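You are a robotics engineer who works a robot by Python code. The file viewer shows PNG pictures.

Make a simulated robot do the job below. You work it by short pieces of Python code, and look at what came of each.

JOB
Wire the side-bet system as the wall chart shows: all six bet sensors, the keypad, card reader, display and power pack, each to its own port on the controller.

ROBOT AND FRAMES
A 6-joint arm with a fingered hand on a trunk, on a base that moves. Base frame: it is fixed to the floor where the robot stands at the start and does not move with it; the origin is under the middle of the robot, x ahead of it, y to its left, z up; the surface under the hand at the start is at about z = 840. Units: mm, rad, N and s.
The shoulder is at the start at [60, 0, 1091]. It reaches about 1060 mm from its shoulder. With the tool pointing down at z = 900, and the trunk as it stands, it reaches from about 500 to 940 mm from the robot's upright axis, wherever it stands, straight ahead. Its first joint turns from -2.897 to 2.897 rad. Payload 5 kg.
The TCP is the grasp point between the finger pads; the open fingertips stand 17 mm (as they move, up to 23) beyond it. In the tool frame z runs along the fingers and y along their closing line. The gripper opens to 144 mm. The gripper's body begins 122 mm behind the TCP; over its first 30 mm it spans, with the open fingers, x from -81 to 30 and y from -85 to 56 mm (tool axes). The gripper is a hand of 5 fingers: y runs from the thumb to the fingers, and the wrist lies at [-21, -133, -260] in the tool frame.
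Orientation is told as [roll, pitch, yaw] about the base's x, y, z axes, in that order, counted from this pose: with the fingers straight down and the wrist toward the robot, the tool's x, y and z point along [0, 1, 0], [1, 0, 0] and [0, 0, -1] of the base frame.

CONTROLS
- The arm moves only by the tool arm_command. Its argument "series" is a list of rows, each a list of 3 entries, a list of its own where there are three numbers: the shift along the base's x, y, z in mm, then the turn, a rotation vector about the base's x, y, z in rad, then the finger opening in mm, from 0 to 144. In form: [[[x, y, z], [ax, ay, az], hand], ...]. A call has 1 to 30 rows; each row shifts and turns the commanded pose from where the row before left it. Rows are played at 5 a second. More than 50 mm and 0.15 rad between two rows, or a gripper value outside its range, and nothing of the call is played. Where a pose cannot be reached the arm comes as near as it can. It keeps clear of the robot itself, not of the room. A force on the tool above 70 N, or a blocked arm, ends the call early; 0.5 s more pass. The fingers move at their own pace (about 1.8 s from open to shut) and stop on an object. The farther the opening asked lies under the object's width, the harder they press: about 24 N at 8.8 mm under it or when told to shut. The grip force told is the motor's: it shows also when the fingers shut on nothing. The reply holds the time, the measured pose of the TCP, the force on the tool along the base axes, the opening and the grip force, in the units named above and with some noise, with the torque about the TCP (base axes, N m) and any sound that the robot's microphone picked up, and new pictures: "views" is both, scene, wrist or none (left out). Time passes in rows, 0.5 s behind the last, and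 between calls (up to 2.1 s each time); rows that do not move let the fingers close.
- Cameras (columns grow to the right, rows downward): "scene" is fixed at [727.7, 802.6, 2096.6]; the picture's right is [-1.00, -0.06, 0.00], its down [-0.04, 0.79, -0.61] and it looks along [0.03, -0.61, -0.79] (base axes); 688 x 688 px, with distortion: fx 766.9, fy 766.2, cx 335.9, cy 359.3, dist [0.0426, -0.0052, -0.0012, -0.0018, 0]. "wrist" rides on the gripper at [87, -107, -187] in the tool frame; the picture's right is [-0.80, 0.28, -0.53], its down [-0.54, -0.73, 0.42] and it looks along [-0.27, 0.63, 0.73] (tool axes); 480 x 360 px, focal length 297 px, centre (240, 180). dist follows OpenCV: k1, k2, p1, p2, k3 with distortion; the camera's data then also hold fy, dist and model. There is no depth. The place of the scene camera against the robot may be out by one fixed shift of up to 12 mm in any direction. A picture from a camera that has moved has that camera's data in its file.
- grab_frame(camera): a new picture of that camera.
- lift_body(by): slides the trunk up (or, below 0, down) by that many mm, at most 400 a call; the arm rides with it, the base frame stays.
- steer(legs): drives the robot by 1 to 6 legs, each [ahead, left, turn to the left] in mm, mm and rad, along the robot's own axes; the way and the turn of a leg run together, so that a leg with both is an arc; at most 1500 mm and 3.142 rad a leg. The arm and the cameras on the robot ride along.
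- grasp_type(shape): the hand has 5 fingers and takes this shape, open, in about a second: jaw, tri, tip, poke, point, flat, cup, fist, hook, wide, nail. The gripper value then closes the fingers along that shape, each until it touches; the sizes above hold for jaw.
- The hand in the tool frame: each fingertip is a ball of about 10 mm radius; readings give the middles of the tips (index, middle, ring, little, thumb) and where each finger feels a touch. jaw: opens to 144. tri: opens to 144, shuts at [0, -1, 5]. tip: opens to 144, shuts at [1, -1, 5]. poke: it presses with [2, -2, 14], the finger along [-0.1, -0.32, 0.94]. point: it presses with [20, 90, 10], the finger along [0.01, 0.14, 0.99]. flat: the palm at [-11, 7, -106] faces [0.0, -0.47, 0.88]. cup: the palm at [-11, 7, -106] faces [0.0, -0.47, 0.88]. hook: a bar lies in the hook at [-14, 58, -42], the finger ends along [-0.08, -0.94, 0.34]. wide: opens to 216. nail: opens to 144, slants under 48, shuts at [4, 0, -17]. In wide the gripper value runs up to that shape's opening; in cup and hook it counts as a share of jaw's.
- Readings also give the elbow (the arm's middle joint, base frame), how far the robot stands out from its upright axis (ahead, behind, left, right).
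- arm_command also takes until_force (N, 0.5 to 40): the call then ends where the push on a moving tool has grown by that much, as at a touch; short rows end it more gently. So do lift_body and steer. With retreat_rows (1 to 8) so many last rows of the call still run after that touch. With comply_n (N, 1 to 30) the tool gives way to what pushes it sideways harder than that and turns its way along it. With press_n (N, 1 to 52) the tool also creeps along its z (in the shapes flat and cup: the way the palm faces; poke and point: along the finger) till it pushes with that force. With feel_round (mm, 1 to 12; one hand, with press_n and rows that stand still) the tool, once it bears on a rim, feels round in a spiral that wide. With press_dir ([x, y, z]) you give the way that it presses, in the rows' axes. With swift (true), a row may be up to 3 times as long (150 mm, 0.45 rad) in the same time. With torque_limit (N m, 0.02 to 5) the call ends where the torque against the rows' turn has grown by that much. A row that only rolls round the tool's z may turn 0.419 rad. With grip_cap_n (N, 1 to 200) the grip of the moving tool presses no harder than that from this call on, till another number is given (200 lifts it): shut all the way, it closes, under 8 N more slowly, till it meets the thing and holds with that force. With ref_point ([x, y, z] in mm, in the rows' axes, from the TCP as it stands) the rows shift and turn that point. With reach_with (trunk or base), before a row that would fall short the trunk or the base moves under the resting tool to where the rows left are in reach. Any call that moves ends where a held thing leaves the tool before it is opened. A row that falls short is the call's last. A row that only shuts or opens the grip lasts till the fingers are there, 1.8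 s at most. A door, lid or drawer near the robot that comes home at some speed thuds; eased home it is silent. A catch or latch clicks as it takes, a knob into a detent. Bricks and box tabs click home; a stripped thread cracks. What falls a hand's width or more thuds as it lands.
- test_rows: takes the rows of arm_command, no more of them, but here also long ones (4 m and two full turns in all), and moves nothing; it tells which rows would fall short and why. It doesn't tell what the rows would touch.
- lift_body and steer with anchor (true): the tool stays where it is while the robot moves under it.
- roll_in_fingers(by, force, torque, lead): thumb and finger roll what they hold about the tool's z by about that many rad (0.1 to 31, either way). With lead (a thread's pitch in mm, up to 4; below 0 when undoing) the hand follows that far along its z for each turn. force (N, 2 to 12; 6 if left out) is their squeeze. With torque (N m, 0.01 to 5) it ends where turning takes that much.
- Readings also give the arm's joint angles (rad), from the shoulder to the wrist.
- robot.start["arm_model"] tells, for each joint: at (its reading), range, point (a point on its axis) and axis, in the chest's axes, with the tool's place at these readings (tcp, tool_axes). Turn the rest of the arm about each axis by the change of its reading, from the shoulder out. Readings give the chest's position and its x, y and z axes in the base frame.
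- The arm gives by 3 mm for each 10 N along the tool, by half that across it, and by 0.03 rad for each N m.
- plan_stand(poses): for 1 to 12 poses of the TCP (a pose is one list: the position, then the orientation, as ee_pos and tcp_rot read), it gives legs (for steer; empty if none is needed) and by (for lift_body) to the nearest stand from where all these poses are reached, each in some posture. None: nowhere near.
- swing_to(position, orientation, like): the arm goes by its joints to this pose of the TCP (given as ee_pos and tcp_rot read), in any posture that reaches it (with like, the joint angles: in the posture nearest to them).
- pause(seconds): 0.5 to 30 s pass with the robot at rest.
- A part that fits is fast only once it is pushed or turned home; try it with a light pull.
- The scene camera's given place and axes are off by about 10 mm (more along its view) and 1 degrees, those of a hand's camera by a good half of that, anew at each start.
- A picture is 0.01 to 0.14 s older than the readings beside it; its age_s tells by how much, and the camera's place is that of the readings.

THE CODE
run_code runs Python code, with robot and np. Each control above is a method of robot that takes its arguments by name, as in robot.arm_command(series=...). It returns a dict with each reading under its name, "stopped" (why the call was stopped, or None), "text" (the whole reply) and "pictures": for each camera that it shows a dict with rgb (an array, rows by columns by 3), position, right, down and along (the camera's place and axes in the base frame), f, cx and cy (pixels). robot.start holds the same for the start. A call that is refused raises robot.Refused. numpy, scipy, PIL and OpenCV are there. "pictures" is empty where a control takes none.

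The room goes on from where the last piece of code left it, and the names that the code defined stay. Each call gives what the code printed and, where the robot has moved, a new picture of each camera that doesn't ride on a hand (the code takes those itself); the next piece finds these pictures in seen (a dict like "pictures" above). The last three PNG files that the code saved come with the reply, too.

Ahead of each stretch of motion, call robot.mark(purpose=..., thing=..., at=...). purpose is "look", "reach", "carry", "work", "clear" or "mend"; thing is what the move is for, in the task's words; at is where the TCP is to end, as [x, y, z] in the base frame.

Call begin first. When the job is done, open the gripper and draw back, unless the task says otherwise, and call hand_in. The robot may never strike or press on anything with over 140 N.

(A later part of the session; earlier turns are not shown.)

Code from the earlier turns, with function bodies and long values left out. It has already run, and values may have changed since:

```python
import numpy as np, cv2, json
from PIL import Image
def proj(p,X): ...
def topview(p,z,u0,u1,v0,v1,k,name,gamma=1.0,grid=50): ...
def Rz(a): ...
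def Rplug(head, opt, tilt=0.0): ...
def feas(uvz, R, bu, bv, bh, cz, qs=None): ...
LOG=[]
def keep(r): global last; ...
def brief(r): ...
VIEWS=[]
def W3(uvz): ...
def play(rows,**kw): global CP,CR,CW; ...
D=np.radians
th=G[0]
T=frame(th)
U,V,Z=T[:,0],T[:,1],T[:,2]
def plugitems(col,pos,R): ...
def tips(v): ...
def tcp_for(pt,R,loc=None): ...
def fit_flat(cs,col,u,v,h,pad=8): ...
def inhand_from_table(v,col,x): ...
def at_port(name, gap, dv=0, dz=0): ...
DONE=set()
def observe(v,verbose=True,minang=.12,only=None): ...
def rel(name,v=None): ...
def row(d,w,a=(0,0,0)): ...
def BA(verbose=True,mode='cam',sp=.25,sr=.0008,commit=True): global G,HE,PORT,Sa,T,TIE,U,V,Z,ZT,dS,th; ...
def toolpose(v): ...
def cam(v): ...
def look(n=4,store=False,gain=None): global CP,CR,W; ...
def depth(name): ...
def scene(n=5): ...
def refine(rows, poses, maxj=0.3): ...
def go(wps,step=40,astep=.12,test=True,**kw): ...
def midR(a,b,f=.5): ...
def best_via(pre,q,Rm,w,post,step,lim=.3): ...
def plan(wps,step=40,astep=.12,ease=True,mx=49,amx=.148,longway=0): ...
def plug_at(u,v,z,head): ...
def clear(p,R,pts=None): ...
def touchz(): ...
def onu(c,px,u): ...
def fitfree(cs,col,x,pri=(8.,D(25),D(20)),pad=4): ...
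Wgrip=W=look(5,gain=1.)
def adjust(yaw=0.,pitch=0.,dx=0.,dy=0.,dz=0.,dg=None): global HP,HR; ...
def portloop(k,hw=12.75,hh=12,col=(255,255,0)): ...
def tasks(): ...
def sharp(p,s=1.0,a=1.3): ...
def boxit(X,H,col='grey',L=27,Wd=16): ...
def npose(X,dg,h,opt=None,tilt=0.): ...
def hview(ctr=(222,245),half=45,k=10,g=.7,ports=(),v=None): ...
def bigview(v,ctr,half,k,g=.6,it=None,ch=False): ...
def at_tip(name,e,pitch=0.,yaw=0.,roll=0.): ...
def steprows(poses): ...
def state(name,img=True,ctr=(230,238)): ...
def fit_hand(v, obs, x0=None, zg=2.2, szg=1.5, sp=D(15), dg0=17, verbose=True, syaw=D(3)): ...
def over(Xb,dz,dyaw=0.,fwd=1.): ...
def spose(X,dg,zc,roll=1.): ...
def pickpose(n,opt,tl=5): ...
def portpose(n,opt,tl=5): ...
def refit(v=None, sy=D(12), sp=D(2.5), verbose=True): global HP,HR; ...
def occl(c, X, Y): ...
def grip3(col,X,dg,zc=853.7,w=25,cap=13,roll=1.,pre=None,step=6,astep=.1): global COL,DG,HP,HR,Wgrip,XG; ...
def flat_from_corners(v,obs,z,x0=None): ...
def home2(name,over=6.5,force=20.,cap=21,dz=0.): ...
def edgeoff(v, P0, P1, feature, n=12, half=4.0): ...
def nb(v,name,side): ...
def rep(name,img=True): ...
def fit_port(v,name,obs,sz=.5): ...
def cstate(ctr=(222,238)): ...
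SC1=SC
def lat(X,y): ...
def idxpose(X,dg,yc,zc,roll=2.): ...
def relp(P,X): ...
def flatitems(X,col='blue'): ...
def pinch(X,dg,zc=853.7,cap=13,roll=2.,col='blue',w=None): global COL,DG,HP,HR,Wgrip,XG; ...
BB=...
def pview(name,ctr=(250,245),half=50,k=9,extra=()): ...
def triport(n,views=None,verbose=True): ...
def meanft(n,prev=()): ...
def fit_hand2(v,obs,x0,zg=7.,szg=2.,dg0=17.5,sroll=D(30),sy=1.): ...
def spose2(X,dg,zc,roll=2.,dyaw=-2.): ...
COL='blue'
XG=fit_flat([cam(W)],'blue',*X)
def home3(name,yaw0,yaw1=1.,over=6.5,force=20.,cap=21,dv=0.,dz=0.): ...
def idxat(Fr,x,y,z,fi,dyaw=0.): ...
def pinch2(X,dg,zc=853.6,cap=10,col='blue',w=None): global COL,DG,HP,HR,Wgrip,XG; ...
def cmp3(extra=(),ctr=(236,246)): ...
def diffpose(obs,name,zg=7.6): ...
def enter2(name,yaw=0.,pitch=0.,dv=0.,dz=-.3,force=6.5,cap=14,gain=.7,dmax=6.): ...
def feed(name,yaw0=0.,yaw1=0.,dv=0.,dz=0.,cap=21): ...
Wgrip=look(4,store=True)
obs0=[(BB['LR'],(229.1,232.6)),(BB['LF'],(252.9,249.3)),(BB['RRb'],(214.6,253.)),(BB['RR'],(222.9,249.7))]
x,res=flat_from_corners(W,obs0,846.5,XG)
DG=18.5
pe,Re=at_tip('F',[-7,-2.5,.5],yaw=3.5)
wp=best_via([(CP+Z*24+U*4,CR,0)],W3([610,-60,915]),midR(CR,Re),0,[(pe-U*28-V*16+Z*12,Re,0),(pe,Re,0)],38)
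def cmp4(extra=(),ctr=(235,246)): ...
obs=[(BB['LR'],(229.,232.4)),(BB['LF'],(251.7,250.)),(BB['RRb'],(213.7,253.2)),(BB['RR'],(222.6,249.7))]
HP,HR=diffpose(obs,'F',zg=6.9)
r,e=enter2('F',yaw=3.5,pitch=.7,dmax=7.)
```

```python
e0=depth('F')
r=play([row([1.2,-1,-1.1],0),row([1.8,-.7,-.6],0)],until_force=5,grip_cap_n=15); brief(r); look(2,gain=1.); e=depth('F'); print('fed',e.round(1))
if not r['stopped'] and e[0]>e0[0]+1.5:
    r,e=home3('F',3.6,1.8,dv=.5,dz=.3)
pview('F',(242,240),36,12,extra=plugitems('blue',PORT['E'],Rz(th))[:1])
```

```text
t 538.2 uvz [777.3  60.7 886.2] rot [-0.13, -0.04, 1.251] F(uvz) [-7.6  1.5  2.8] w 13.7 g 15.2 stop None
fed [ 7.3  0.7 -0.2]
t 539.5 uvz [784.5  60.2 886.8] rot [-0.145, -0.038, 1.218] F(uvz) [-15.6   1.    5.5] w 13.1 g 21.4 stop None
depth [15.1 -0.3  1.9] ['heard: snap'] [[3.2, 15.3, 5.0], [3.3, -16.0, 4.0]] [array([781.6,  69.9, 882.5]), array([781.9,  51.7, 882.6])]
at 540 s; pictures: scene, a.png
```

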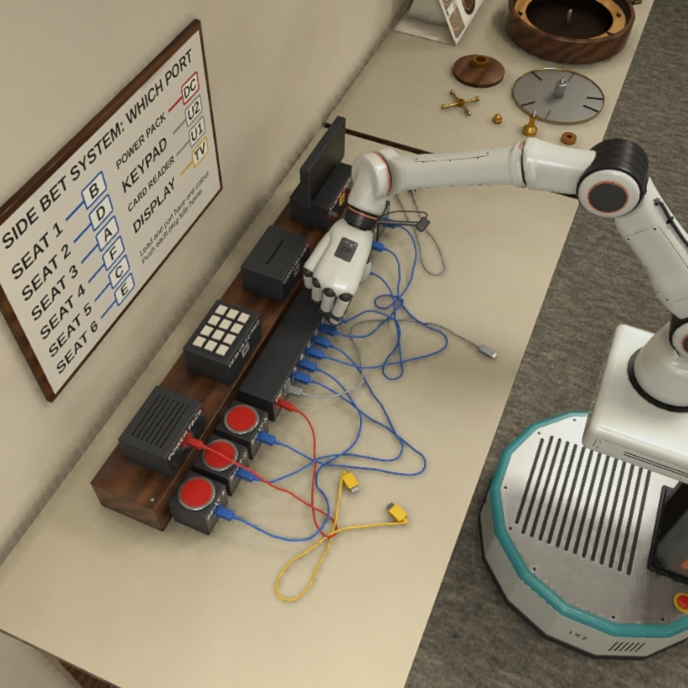

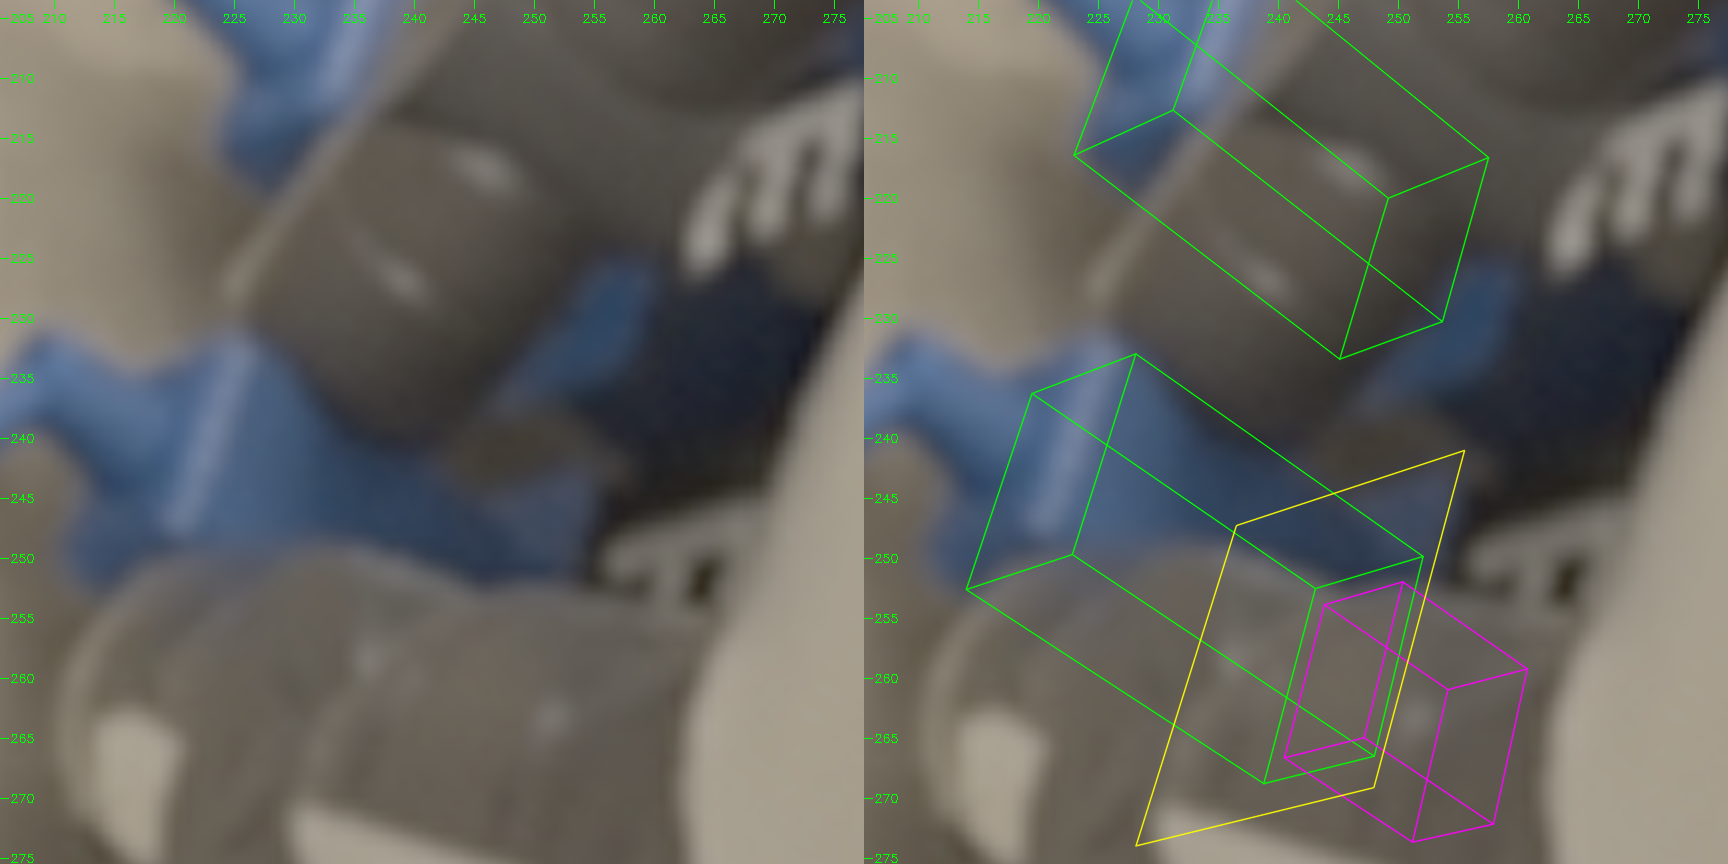

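```python
robot.mark(purpose='clear',thing='seat 4 plug in port F',at=(CP-U*10+Z*20).tolist())
r=play([row([-4,-.5,-1],0),row([0,-1.5,0],17),row([-1,-.5,6],17),row([-4,-1,12],19)],grip_cap_n=12); brief(r)
look(2,gain=1.); Wf=look(4)
SC=scene(8); topview(SC,845,400,920,-500,620,1.5,'a.png',grid=50)
print(DONE)
```

```text
t 541.5 uvz [780.9  56.9 903. ] rot [-0.156, -0.035, 1.215] F(uvz) [ 0.4 -0.3  0.3] w 22.3 g 0.1 stop None
{'S1', 'B', 'S3', 'U1', 'DC', 'D', 'PP', 'S6', 'C', 'S4', 'F', 'A', 'S5', 'S2', 'E'}
at 542 s; pictures: scene, a.png
```

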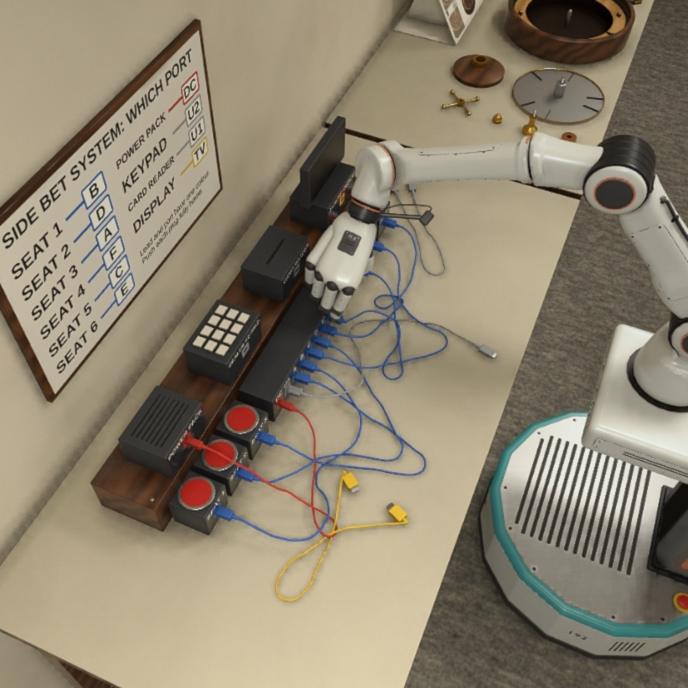

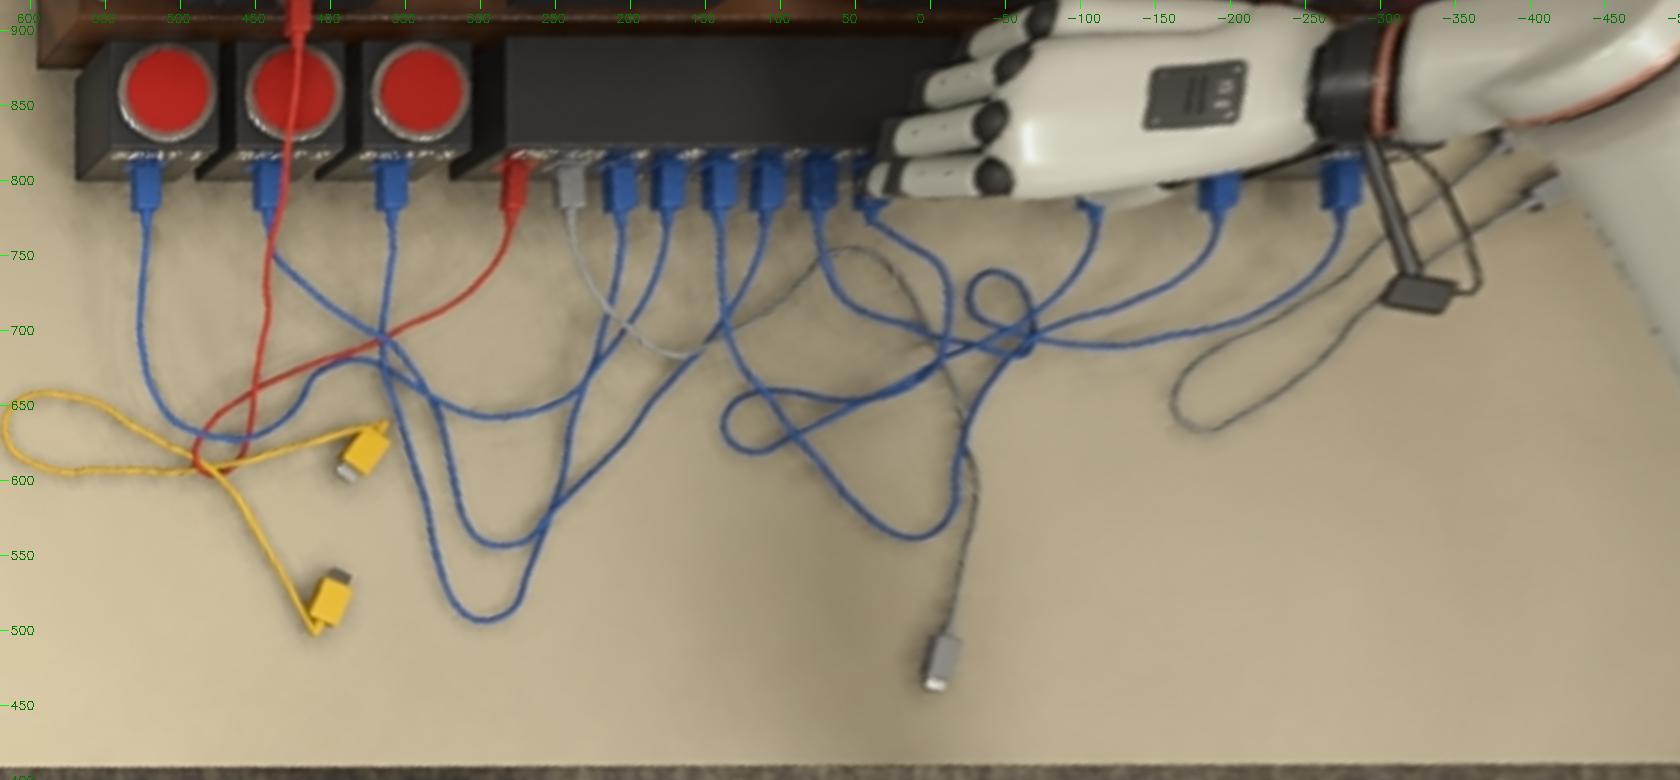

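```python
for l in LOG:
    if l.get('shape')=='nail': print(l['time'],(np.array(l['ee_pos'])@T).round(1),l['tcp_rot'],(np.array(l['wrist_force'])@T).round(1),l['gripper_width'],l['grip_force'],l['fingertips'][0::4],(l.get('touch') or [None]*5)[0::4])
vs=[v for v in VIEWS if v['read'].get('shape')=='nail']; print([(v['read']['time'],v['read']['grip_force']) for v in vs])
hs=[v for v in vs if v['read']['grip_force']>2][:6]
ims=[bigview(v,(232,240),50,6,g=.55) for v in hs]
while len(ims)<6: ims.append(np.zeros_like(ims[0]))
Image.fromarray(np.vstack([np.hstack(ims[:3]),np.hstack(ims[3:])])).save('a.png')
```

```text
2.4 [ 559.2  -49.1 1171. ] [0.0, 0.0, -0.356] [-0.3  0.1 -0.3] 139.8 0.0 [[1.3, 75.4, 5.9], [-0.5, -82.8, 3.4]] [None, None]
5.4 [659.5 119.1 960.4] [0.07, -0.002, -0.792] [-0.1  0.5  0.3] 43.6 0.0 [[2.2, 32.6, -15.8], [2.5, -33.8, -17.3]] [None, None]
7.2 [706.2 193.1 915. ] [0.176, -0.002, -1.437] [-0.5  0.3  0.5] 30.0 0.1 [[3.3, 25.1, -15.8], [2.8, -26.0, -18.3]] [None, None]
9.8 [735.7 239.5 858.6] [0.264, -0.001, -2.151] [ 0.3 -0.5  0.2] 27.9 0.1 [[3.3, 24.4, -16.0], [2.8, -26.0, -18.3]] [None, None]
11.7 [735.8 234.8 843.4] [0.259, -0.002, -2.159] [0.1 0.5 1.2] 27.9 0.1 [[3.3, 24.4, -16.0], [2.6, -25.0, -18.2]] [[0.5, 37.4, -11.0], None]
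13.3 [734.2 235.4 887.1] [0.26, 0.001, -2.16] [ 0.3 -0.3  0.1] 27.4 0.0 [[2.3, 24.7, -15.0], [2.6, -25.0, -18.2]] [None, None]
243.2 [681.1 -47.  918.9] [0.092, 0.0, -0.316] [-0.2 -0.4  1.1] 131.1 0.1 [[0.0, 79.5, 3.6], [0.9, -80.4, 3.0]] [None, None]
245.3 [677.5 -49.4 862.1] [0.003, -0.004, -0.314] [0.5 0.1 0.1] 33.1 0.0 [[2.8, 24.1, -16.4], [2.0, -30.1, -17.1]] [None, None]
247.8 [678.6 -51.9 836.7] [-0.001, 0.005, -0.314] [-0.2  0.   0.6] 26.2 0.1 [[4.3, 23.3, -16.3], [2.6, -24.1, -17.5]] [None, None]
249.7 [679.  -51.4 835.9] [-0.001, 0.003, -0.314] [0.  0.8 3.1] 12.4 5.1 [[4.3, 14.7, -16.2], [2.3, -18.5, -18.9]] [[1.9, 7.0, -13.2], [2.6, -10.5, -14.6]]
250.8 [680.1 -51.5 855.9] [-0.001, 0.003, -0.314] [ 0.5 -0.   0.4] 11.5 5.0 [[4.3, 14.7, -16.2], [3.2, -18.0, -17.9]] [[1.0, 7.4, -10.2], [0.3, -9.8, -9.2]]
252.1 [631.3 -41.3 853.2] [-0.004, 0.0, -0.378] [ 0.4 -0.  -0.5] 11.5 5.0 [[4.3, 14.7, -16.2], [3.2, -18.0, -17.9]] [[0.8, 6.8, -9.7], [-1.0, -9.9, -8.5]]
253.3 [630.3 -42.4 848.5] [-0.004, 0.002, -0.378] [-0.8  0.4  0.8] 11.5 4.8 [[4.3, 14.7, -16.2], [2.1, -18.2, -18.8]] [[1.2, 7.1, -9.2], [-0.3, -10.1, -9.2]]
254.4 [630.8 -42.4 848.3] [-0.004, 0.002, -0.378] [0.3 0.1 0.8] 11.6 4.9 [[4.3, 14.7, -16.2], [2.1, -18.2, -18.8]] [[1.1, 6.8, -10.0], [-0.9, -10.1, -9.8]]
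257.1 [629.9 -40.6 889.6] [-0.004, 0.002, -0.376] [-0.1  0.1  0.4] 30.4 0.0 [[3.6, 26.3, -16.5], [3.0, -26.9, -18.1]] [None, None]
[(2.4, 0.0), (5.4, 0.0), (7.2, 0.1), (9.8, 0.1), (11.7, 0.1), (245.3, 0.0), (257.1, 0.0)]
Traceback (most recent call last):
  File "code310", line 6, in <module>
    while len(ims)<6: ims.append(np.zeros_like(ims[0]))
                                               ~~~^^^
IndexError: list index out of range
at 542 s; pictures: none, as the robot has not moved
```

```python
print(robot.start['arm_model']['range'])
def pp(n,opt,tl): R=Rplug(0,opt,D(tl)); return tcp_for(PORT[n]-U*15+Z*3,R),R
for n in['KP','CR','DP']:
  for opt in'AB':
    for tl in(6,12,18):
        row_=[]
        for cz in(999,1100):
            for bv in(-120,0,60,120,200,300):
                p,R=pp(n,opt,tl); f=feas(p@T,R,65.7,bv,th,cz); row_.append('  - ' if f is None else '%.2f'%f[1])
            row_.append('|')
        print(n,opt,tl,' '.join(row_),clear(p,R)[:2])
```

```text
[[-2.86234, 2.86234], [-1.46608, 2.05949], [0.0, 0.0], [0.03491, 2.56563], [-2.86234, 2.86234], [-2.86234, 2.86234], [-3.00197, 3.00197]]
KP A 6   -    -    -    -  0.12 0.18 |   -    -    -  0.12 0.19 0.23 | (np.float64(5.3), 'KP')
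KP A 12   -    -    -  0.13 0.19 0.23 |   -    -  0.12 0.19 0.24 0.27 | (np.float64(9.4), 'KP')
KP A 18   -    -  0.13 0.19 0.24 0.27 |   -  0.10 0.19 0.24 0.29 0.31 | (np.float64(12.4), 'KP')
KP B 6   -    -    -  0.02   -    -  |   -  0.12 0.16 0.17 0.16 0.08 | (np.float64(-3.4), 'KP')
KP B 12   -  0.14 0.17 0.18 0.17 0.10 | 0.11 0.20 0.22 0.23 0.23 0.19 | (np.float64(0.2), 'KP')
KP B 18 0.12 0.21 0.23 0.24 0.23 0.20 | 0.19 0.25 0.26 0.27 0.27 0.24 | (np.float64(4.4), 'KP')
CR A 6   -  0.14 0.17 0.19 0.19 0.18 | 0.08 0.20 0.22 0.24 0.24 0.23 | (np.float64(6.4), 'CR')
CR A 12 0.09 0.20 0.23 0.24 0.24 0.23 | 0.17 0.25 0.27 0.27 0.28 0.26 | (np.float64(9.4), 'CR')
CR A 18 0.18 0.25 0.27 0.28 0.28 0.27 | 0.22 0.29 0.31 0.31 0.31 0.29 | (np.float64(12.4), 'CR')
CR B 6 0.00   -    -    -    -    -  | 0.16 0.15 0.11   -    -    -  | (np.float64(4.2), 'CR')
CR B 12 0.17 0.16 0.13   -    -    -  | 0.23 0.22 0.20 0.16   -    -  | (np.float64(6.7), 'CR')
CR B 18 0.23 0.23 0.21 0.17   -    -  | 0.27 0.27 0.25 0.23 0.16   -  | (np.float64(9.8), 'CR')
DP A 6 0.19 0.19 0.18 0.15 0.01   -  | 0.23 0.24 0.23 0.21 0.16   -  | (np.float64(6.4), 'DP')
DP A 12 0.24 0.24 0.23 0.21 0.16   -  | 0.27 0.28 0.27 0.25 0.22 0.10 | (np.float64(9.4), 'DP')
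DP A 18 0.28 0.28 0.27 0.25 0.22 0.12 | 0.31 0.30 0.29 0.28 0.25 0.19 | (np.float64(12.4), 'DP')
DP B 6   -    -    -    -    -    -  |   -    -    -    -    -    -  | (np.float64(4.2), 'DP')
DP B 12 0.05   -    -    -    -    -  | 0.17   -    -    -    -    -  | (np.float64(6.7), 'DP')
DP B 18 0.18   -    -    -    -    -  | 0.23 0.11   -    -    -    -  | (np.float64(9.8), 'DP')
at 542 s; pictures: none, as the robot has not moved
```

```python
COL='grey'; OPT='B'
Xa=fit_flat([SC1],'grey',841,-402,D(-52)); Xb=fit_flat([SC1],'grey',800,-424,D(-65)); print(Xa[:2].round(1),np.degrees(Xa[2]).round(1),Xb[:2].round(1),np.degrees(Xb[2]).round(1))
Xa=np.array([841,-404,D(-52)]); Xb=np.array([800,-426,D(-65)])
pg,Rg=npose(Xa,16,62); print((pg@T).round(1),clear(pg,Rg))
robot.mark(purpose='reach',thing='grey lead for the keypad',at=npose(Xa,16,-4)[0].tolist())
wp=best_via([(CP-U*25+Z*22-V*10,CR,24)],W3([745,-200,945]),midR(CR,Rg),40,[(pg+Z*14-U*14,Rg,60),(pg,Rg,70)],45)
rows,poses=refine(*plan(wp,45)); print(min(clear(*p)[0] for p in poses))
r=go(wp,step=45)
r=keep(robot.grasp_type(shape='nail')); CW=144.; brief(r)
look(2,gain=1.); look(6,store=True); c=cam(W)
Xa=fit_flat([c],'grey',*Xa); Xb=fit_flat([c],'grey',*Xb); print(Xa[:2].round(1),np.degrees(Xa[2]).round(1),Xb[:2].round(1),np.degrees(Xb[2]).round(1))
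ctr=proj(c,W3([815,-405,844])).astype(int).ravel()
Image.fromarray(np.hstack([bigview(W,ctr,56,8,g=.7),bigview(W,ctr,56,8,g=.7,it=flatitems(Xa,'grey')+flatitems(Xb,'grey'))])).save('a.png')
```

```text
[ 840.4 -402.6] -47.9 [ 798.4 -425.2] -60.6
[ 833.5 -393.4  902. ] (np.float64(52.6), 'shelf', 6)
via (0, 0, 0) jump 0.12 end q [ 0.55  0.96  0.    0.73  0.2   1.5  -1.79]
34.0
t 545.6 uvz [ 832.  -394.7  901.6] rot [-0.001, 0.001, 0.307] F(uvz) [-0.3  0.9  0. ] w 65.9 g 0.0 stop None
t 546.5 uvz [ 832.  -394.6  901.5] rot [0.001, 0.001, 0.307] F(uvz) [ 0.  -0.6  0.6] w 135.6 g 0.0 stop None
[ 838.9 -405. ] -50.2 [ 797.3 -428. ] -61.4
at 547 s; pictures: scene, a.png
```

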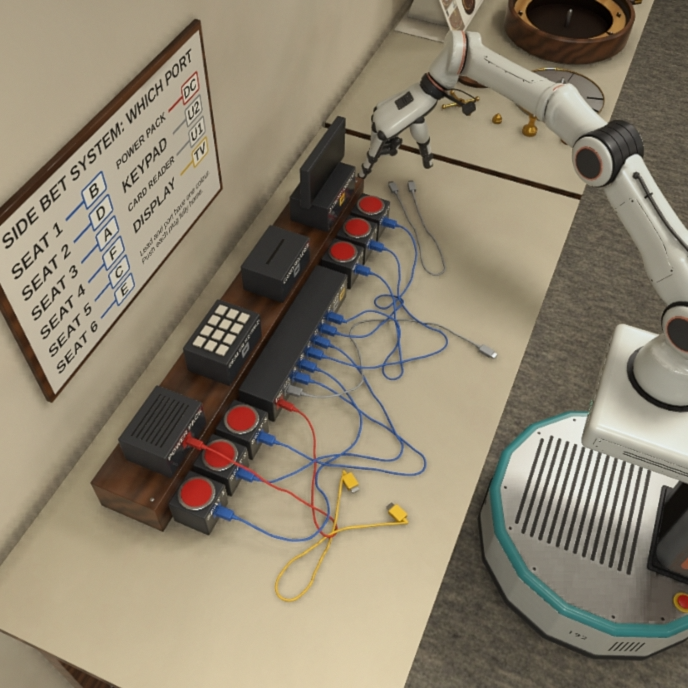

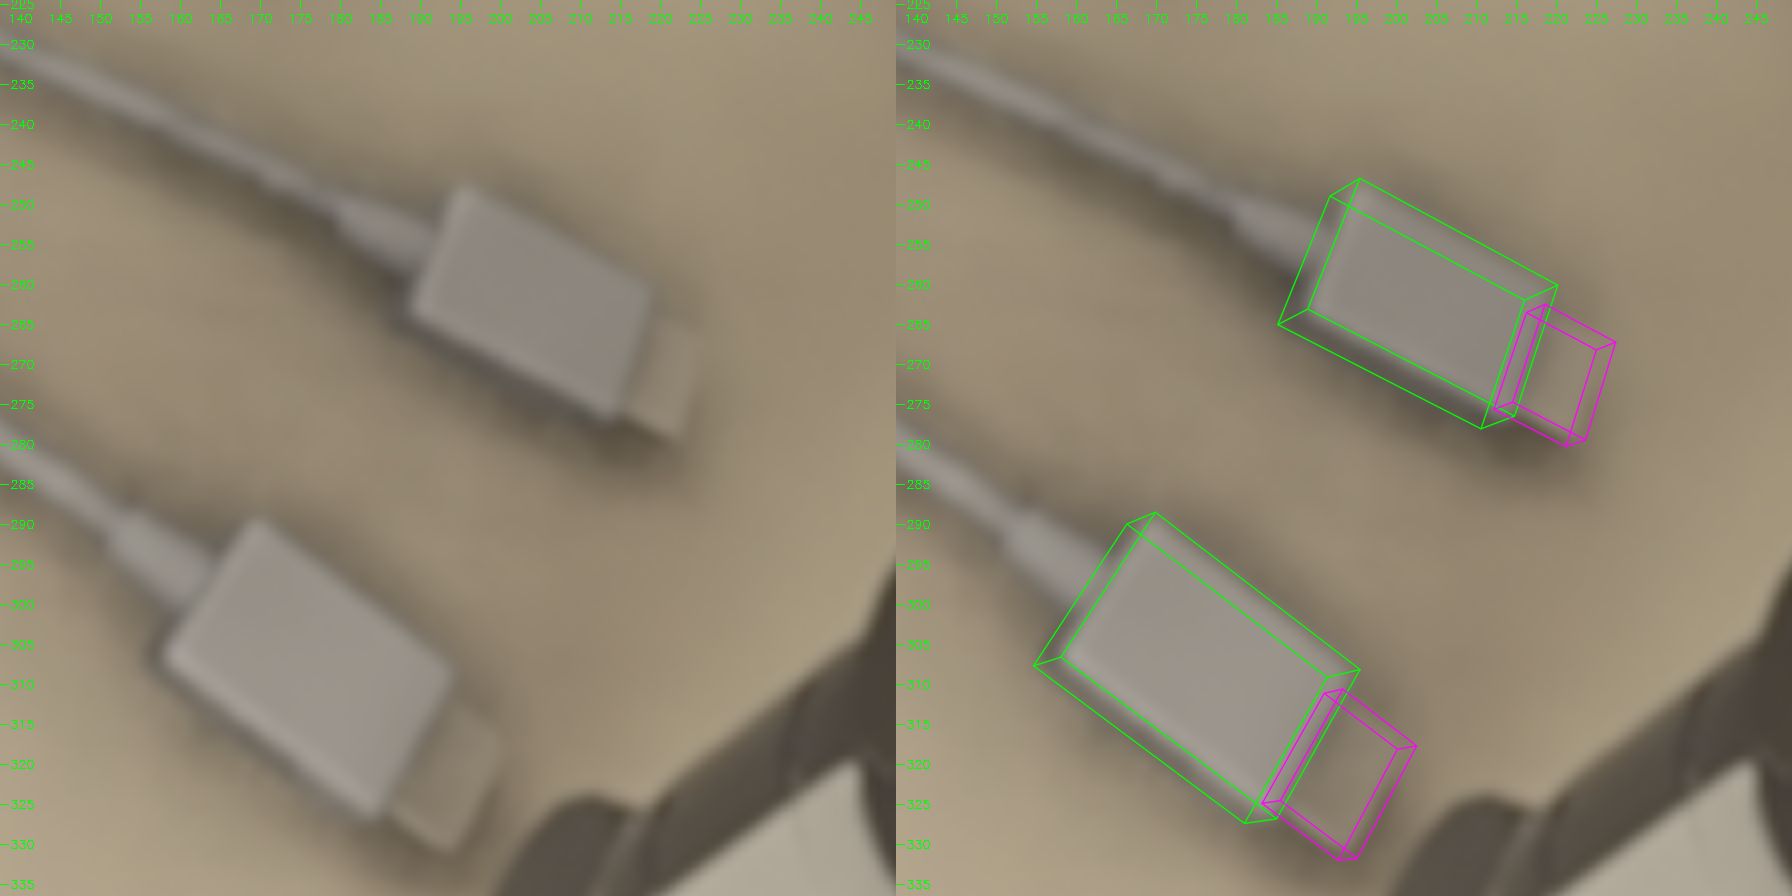

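```python
def nail_down(X,dg=16,h0=14,w=24):
    pg,Rg=npose(X,dg,h0); rows,_=plan([(pg,Rg,w)],7,ease=True)
    for rw in rows: rw[2]=float(w)
    r=play(rows); brief(r); return r
r=nail_down(Xa)
look(2,gain=1.); look(4); c=cam(W); print(W['read']['fingertips'][0::4],relp(tips(W),Xa).tolist())
Image.fromarray(np.hstack([bigview(W,(225,255),56,8,g=.7),bigview(W,(225,255),56,8,g=.7,it=flatitems(Xa,'grey')+flatitems(Xb,'grey'))])).save('a.png')
```

```text
t 551.3 uvz [ 834.2 -393.4  853.3] rot [-0.002, -0.003, 0.342] F(uvz) [-0.5  0.  -0.5] w 30.4 g 0.0 stop None
[[3.4, 22.5, -16.2], [3.2, -25.9, -18.4]] [[-15.8, 24.9, 869.3], [-15.5, -23.5, 871.4]]
at 551 s; pictures: scene, a.png
```

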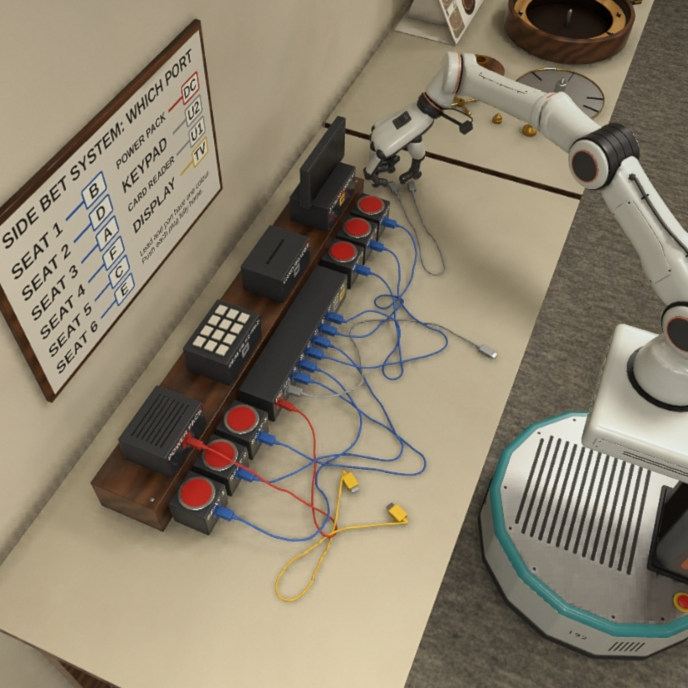

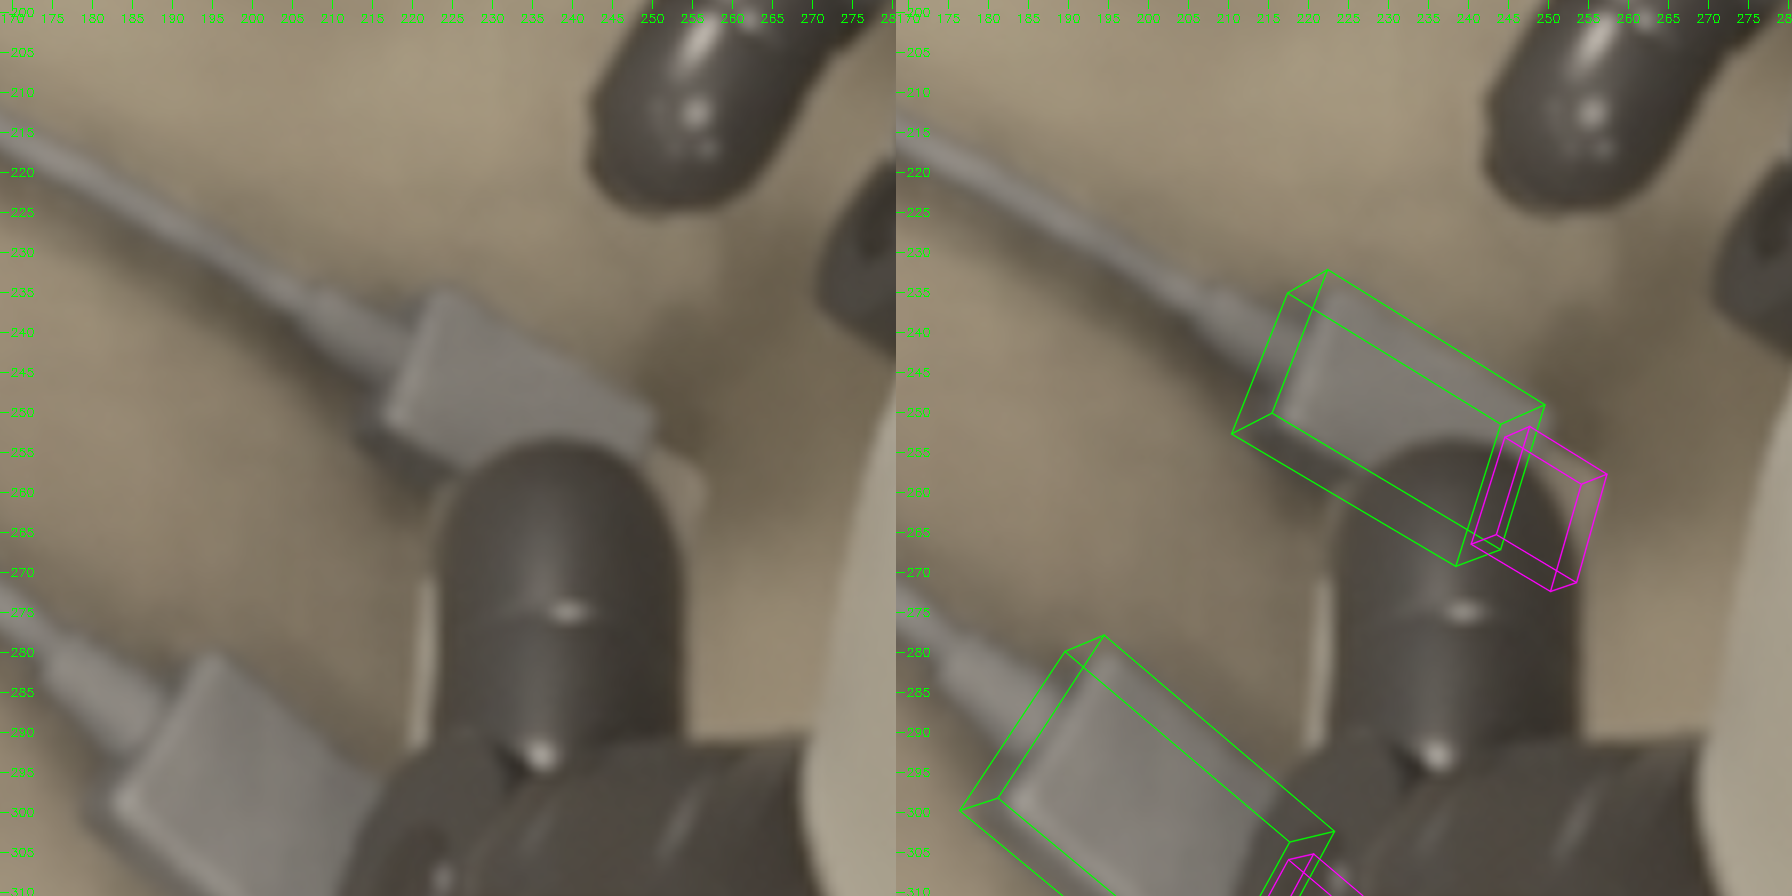

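```python
GB={'LF':[0,7.7,3.9],'LR':[-27,7.7,3.9],'RR':[-27,-7.7,3.9],'RF':[0,-7.7,3.9],'RRb':[-27,-7.7,-3.9],'LRb':[-27,7.7,-3.9],'tL':[9.8,5.8,2.1],'tR':[9.8,-5.8,2.1]}
Xa2,res=flat_from_corners(W,[(GB['LR'],(223.7,233.6)),(GB['RR'],(216.1,251.2)),(GB['LF'],(250.4,249.7))],844,Xa); print(Xa2[:2].round(1),np.degrees(Xa2[2]).round(1),res.round(1))
Xb=Xb+np.r_[(Xa2-Xa)[:2],0]; Xa=Xa2
def nail_pick(X,dg=16,off=0.,w=24):
    p1,R1=npose(lat(X,off),dg,3); p2,R2=npose(lat(X,off),dg,-7)
    rows=steprows([((CP+p1)/2,R1),(p1,R1),(p1-Z*3.5,R1),(p1-Z*7,R1),(p2,R2)])
    for rw in rows: rw[2]=float(w)
    r=play(rows,until_force=3); brief(r); look(1); print(relp(tips(W),X).tolist(),touchz())
    r=play([row([0,0,0],0)],grip_cap_n=5,press_n=3.); brief(r); look(1,gain=1.); print(relp(tips(W),X).tolist(),touchz(),r['fingertips'][0::4])
    return r
r=nail_pick(Xa,16,2.)
look(3); Wn=W
Image.fromarray(np.hstack([bigview(W,(232,245),56,8,g=.7),bigview(W,(232,245),56,8,g=.7,it=flatitems(Xa,'grey')+flatitems(Xb,'grey'))])).save('a.png')
```

```text
[ 839.7 -405.8] -49.3 [-0.6 -0.   0.6 -0.2 -0.   0.3]
t 552.9 uvz [ 832.6 -393.3  838. ] rot [0.002, 0.0, 0.351] F(uvz) [1.3 0.4 2.2] w 25.0 g 0.0 stop stopped in row 5: the force on the tool changed by as much as was asked; the commanded pose now lies on the row's line, as far along as the tool got
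[[-17.6, 25.1, 854.9], [-16.6, -20.5, 856.3]] [array([ 800.8, -417.6,  849.5])]
t 554.8 uvz [ 832.9 -392.5  839. ] rot [0.002, -0.002, 0.351] F(uvz) [-0.6  2.1  3.3] w 10.2 g 4.9 stop None
[[-17.8, 18.6, 853.3], [-16.9, -14.8, 857.0]] [array([ 837. , -387.2,  848.9]), array([ 825.2, -398.4,  847.7])] [[3.8, 15.1, -14.6], [2.7, -18.3, -18.3]]
at 555 s; pictures: scene, a.png
```

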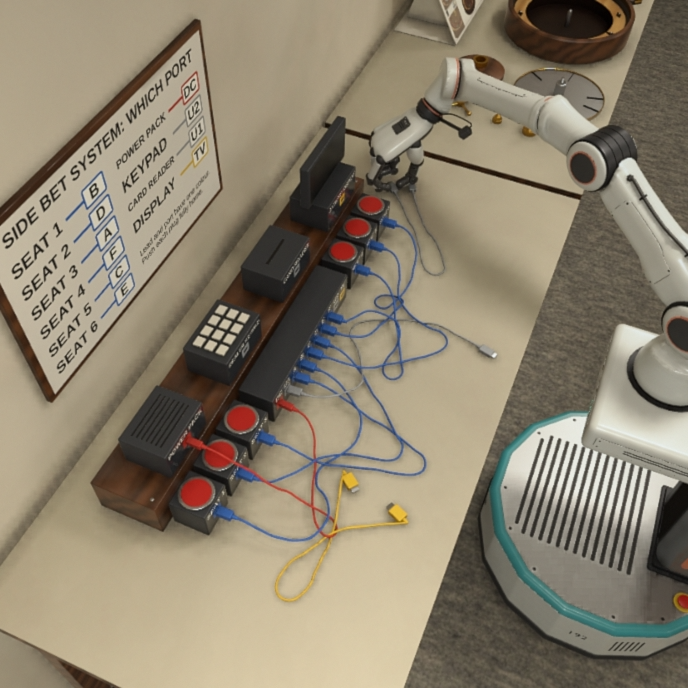

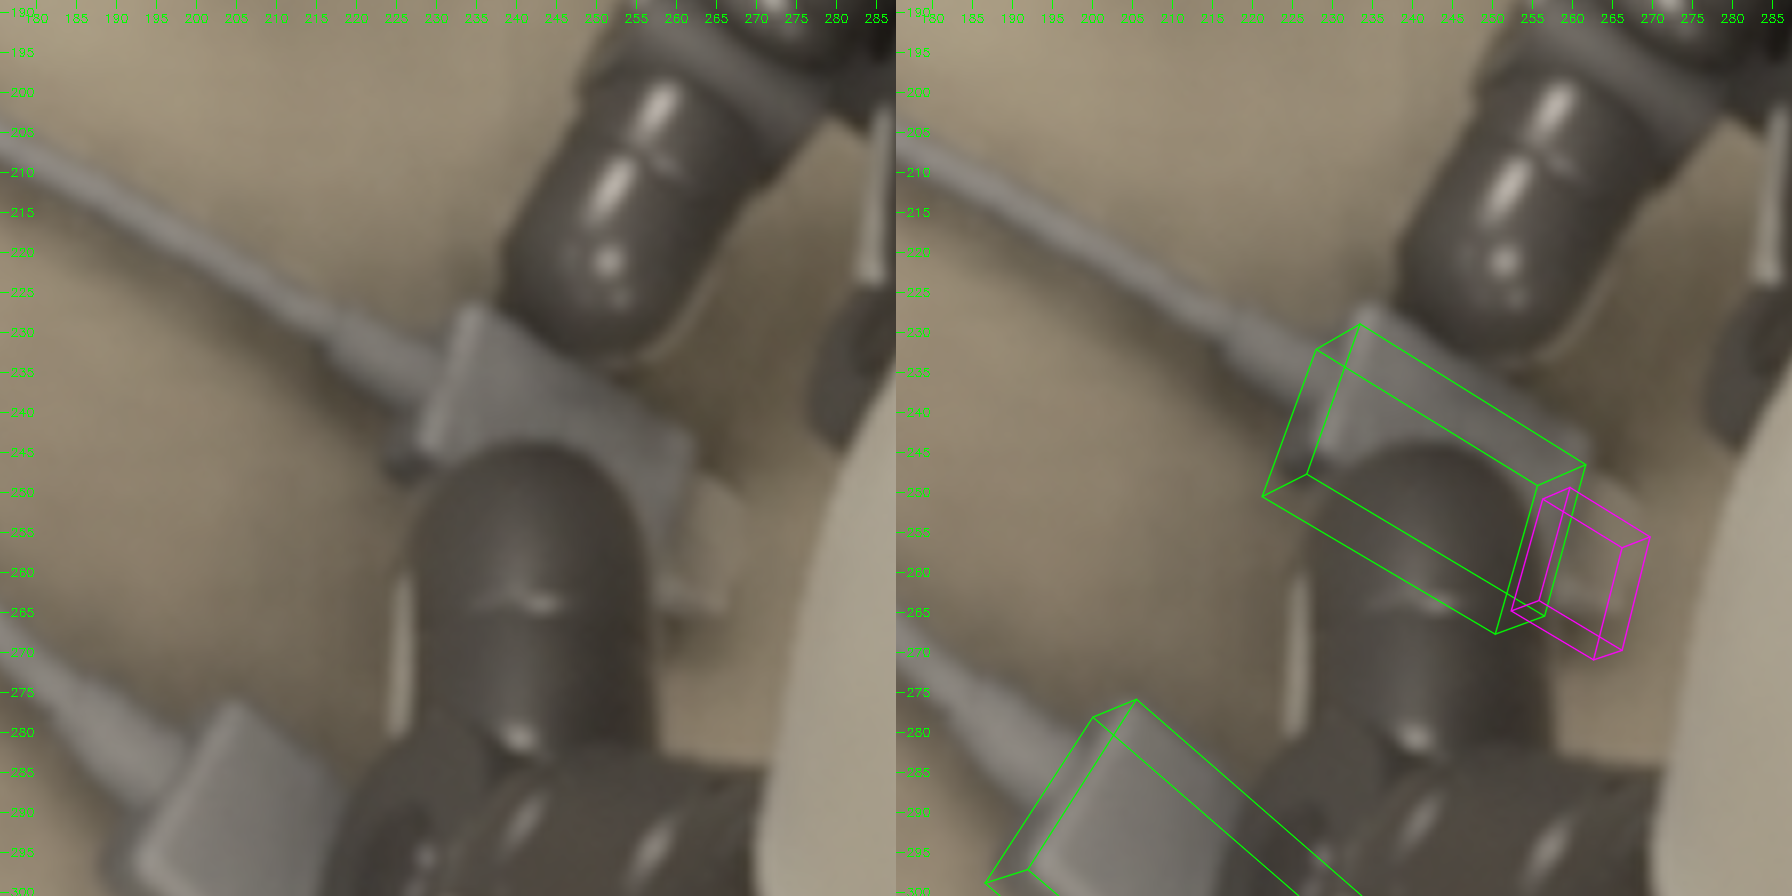

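```python
robot.mark(purpose='carry',thing='grey plug onto its twin, for a better grip',at=npose(Xb,16,8)[0].tolist())
r=play([row([0,0,5],0),row([0,0,8],0),row([0,0,4],0)],grip_cap_n=5); brief(r)
look(1,gain=1.); look(4); print(touchz(),r['fingertips'][0::4],r.get('touch'))
Image.fromarray(np.hstack([bigview(Wn,(232,255),56,8,g=.7),bigview(W,(232,255),56,8,g=.7,it=flatitems(Xb,'grey'))])).save('a.png')
```

```text
t 555.8 uvz [ 833.  -393.5  856.3] rot [0.002, -0.002, 0.351] F(uvz) [ 0.3 -0.4 -0.5] w 9.8 g 4.7 stop None
[array([ 837.4, -388.9,  865.2]), array([ 825.7, -400.6,  864. ])] [[3.3, 13.5, -15.8], [2.7, -18.3, -18.3]] [[0.7, 6.4, -9.5], None, None, None, [-0.6, -10.1, -8.3]]
at 556 s; pictures: scene, a.png
```

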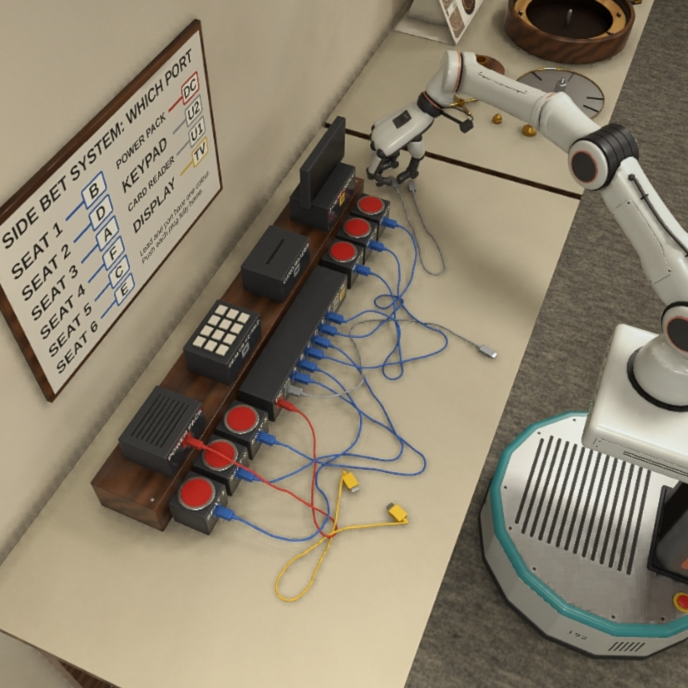

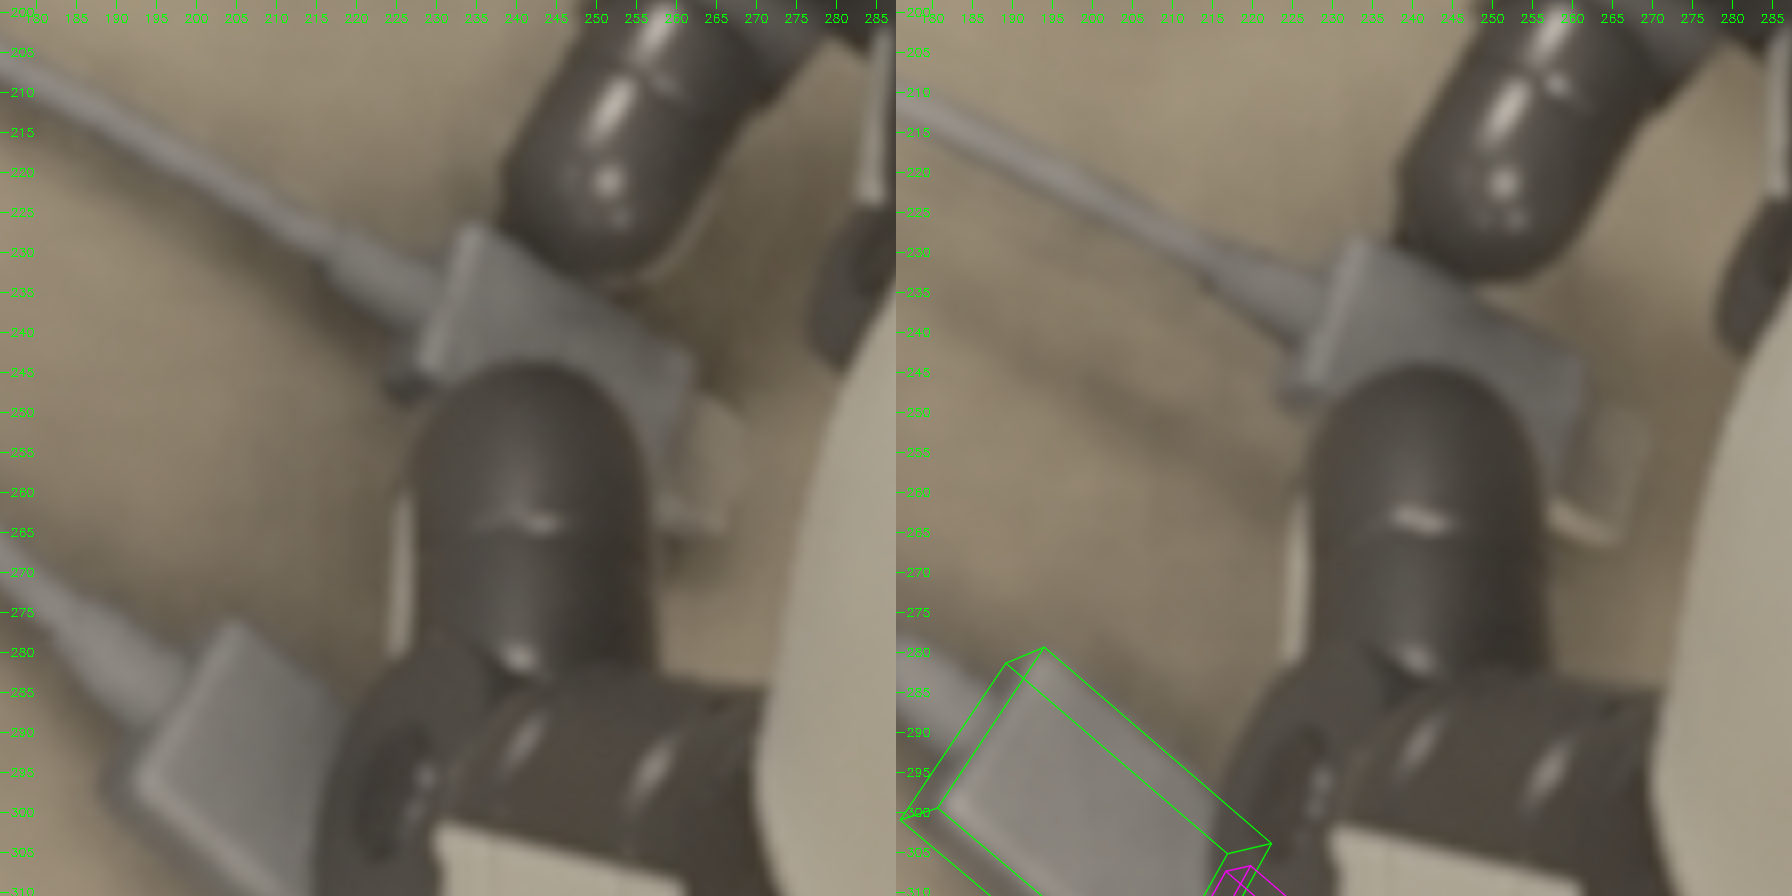

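```python
x,res=flat_from_corners(Wn,[(GB['LR'],(234.6,225.7)),(GB['RR'],(227.5,244.9)),(GB['LF'],(262.8,242.5))],844,Xa); HP,HR=inhand_from_table(Wn,'grey',x); print(HP.round(1),np.degrees(HR[1,0]).round(1),res.round(1))
DG=17.; adjust(yaw=1.,dx=-.4,dy=-.3)
hb=np.degrees(Xb[2]); fx=np.array([np.cos(Xb[2]),np.sin(Xb[2])])
ub,vb=Xb[:2]+1.0*fx
wp=[(*plug_at((ub+x[0])/2,(vb+x[1])/2,865,(hb-49)/2),0),(*plug_at(ub,vb,858,hb),0)]
rows,_=plan(wp,14); r=play(rows,grip_cap_n=5); brief(r)
look(2,gain=1.); look(3); p,R=toolpose(W); print(((p+R@HP)@T).round(1),ub,vb)
Image.fromarray(np.hstack([bigview(W,(238,245),45,10,g=.7),bigview(W,(238,245),45,10,g=.7,it=flatitems(Xb,'grey')[:1]+plugitems('grey',p+R@HP,R@HR)[:1])])).save('a.png')
```

```text
[-14.1   0.2  -5.3] 2.2 [-0.5  0.5  0.8 -0.6 -0.4  0.2]
t 557.3 uvz [ 791.1 -417.3  851.1] rot [0.0, -0.004, 0.095] F(uvz) [-0.1 -0.1  0.6] w 9.8 g 5.0 stop None
[ 797.4 -430.2  856.3] 798.4710536280329 -429.6474018142823
at 557 s; pictures: scene, a.png
```

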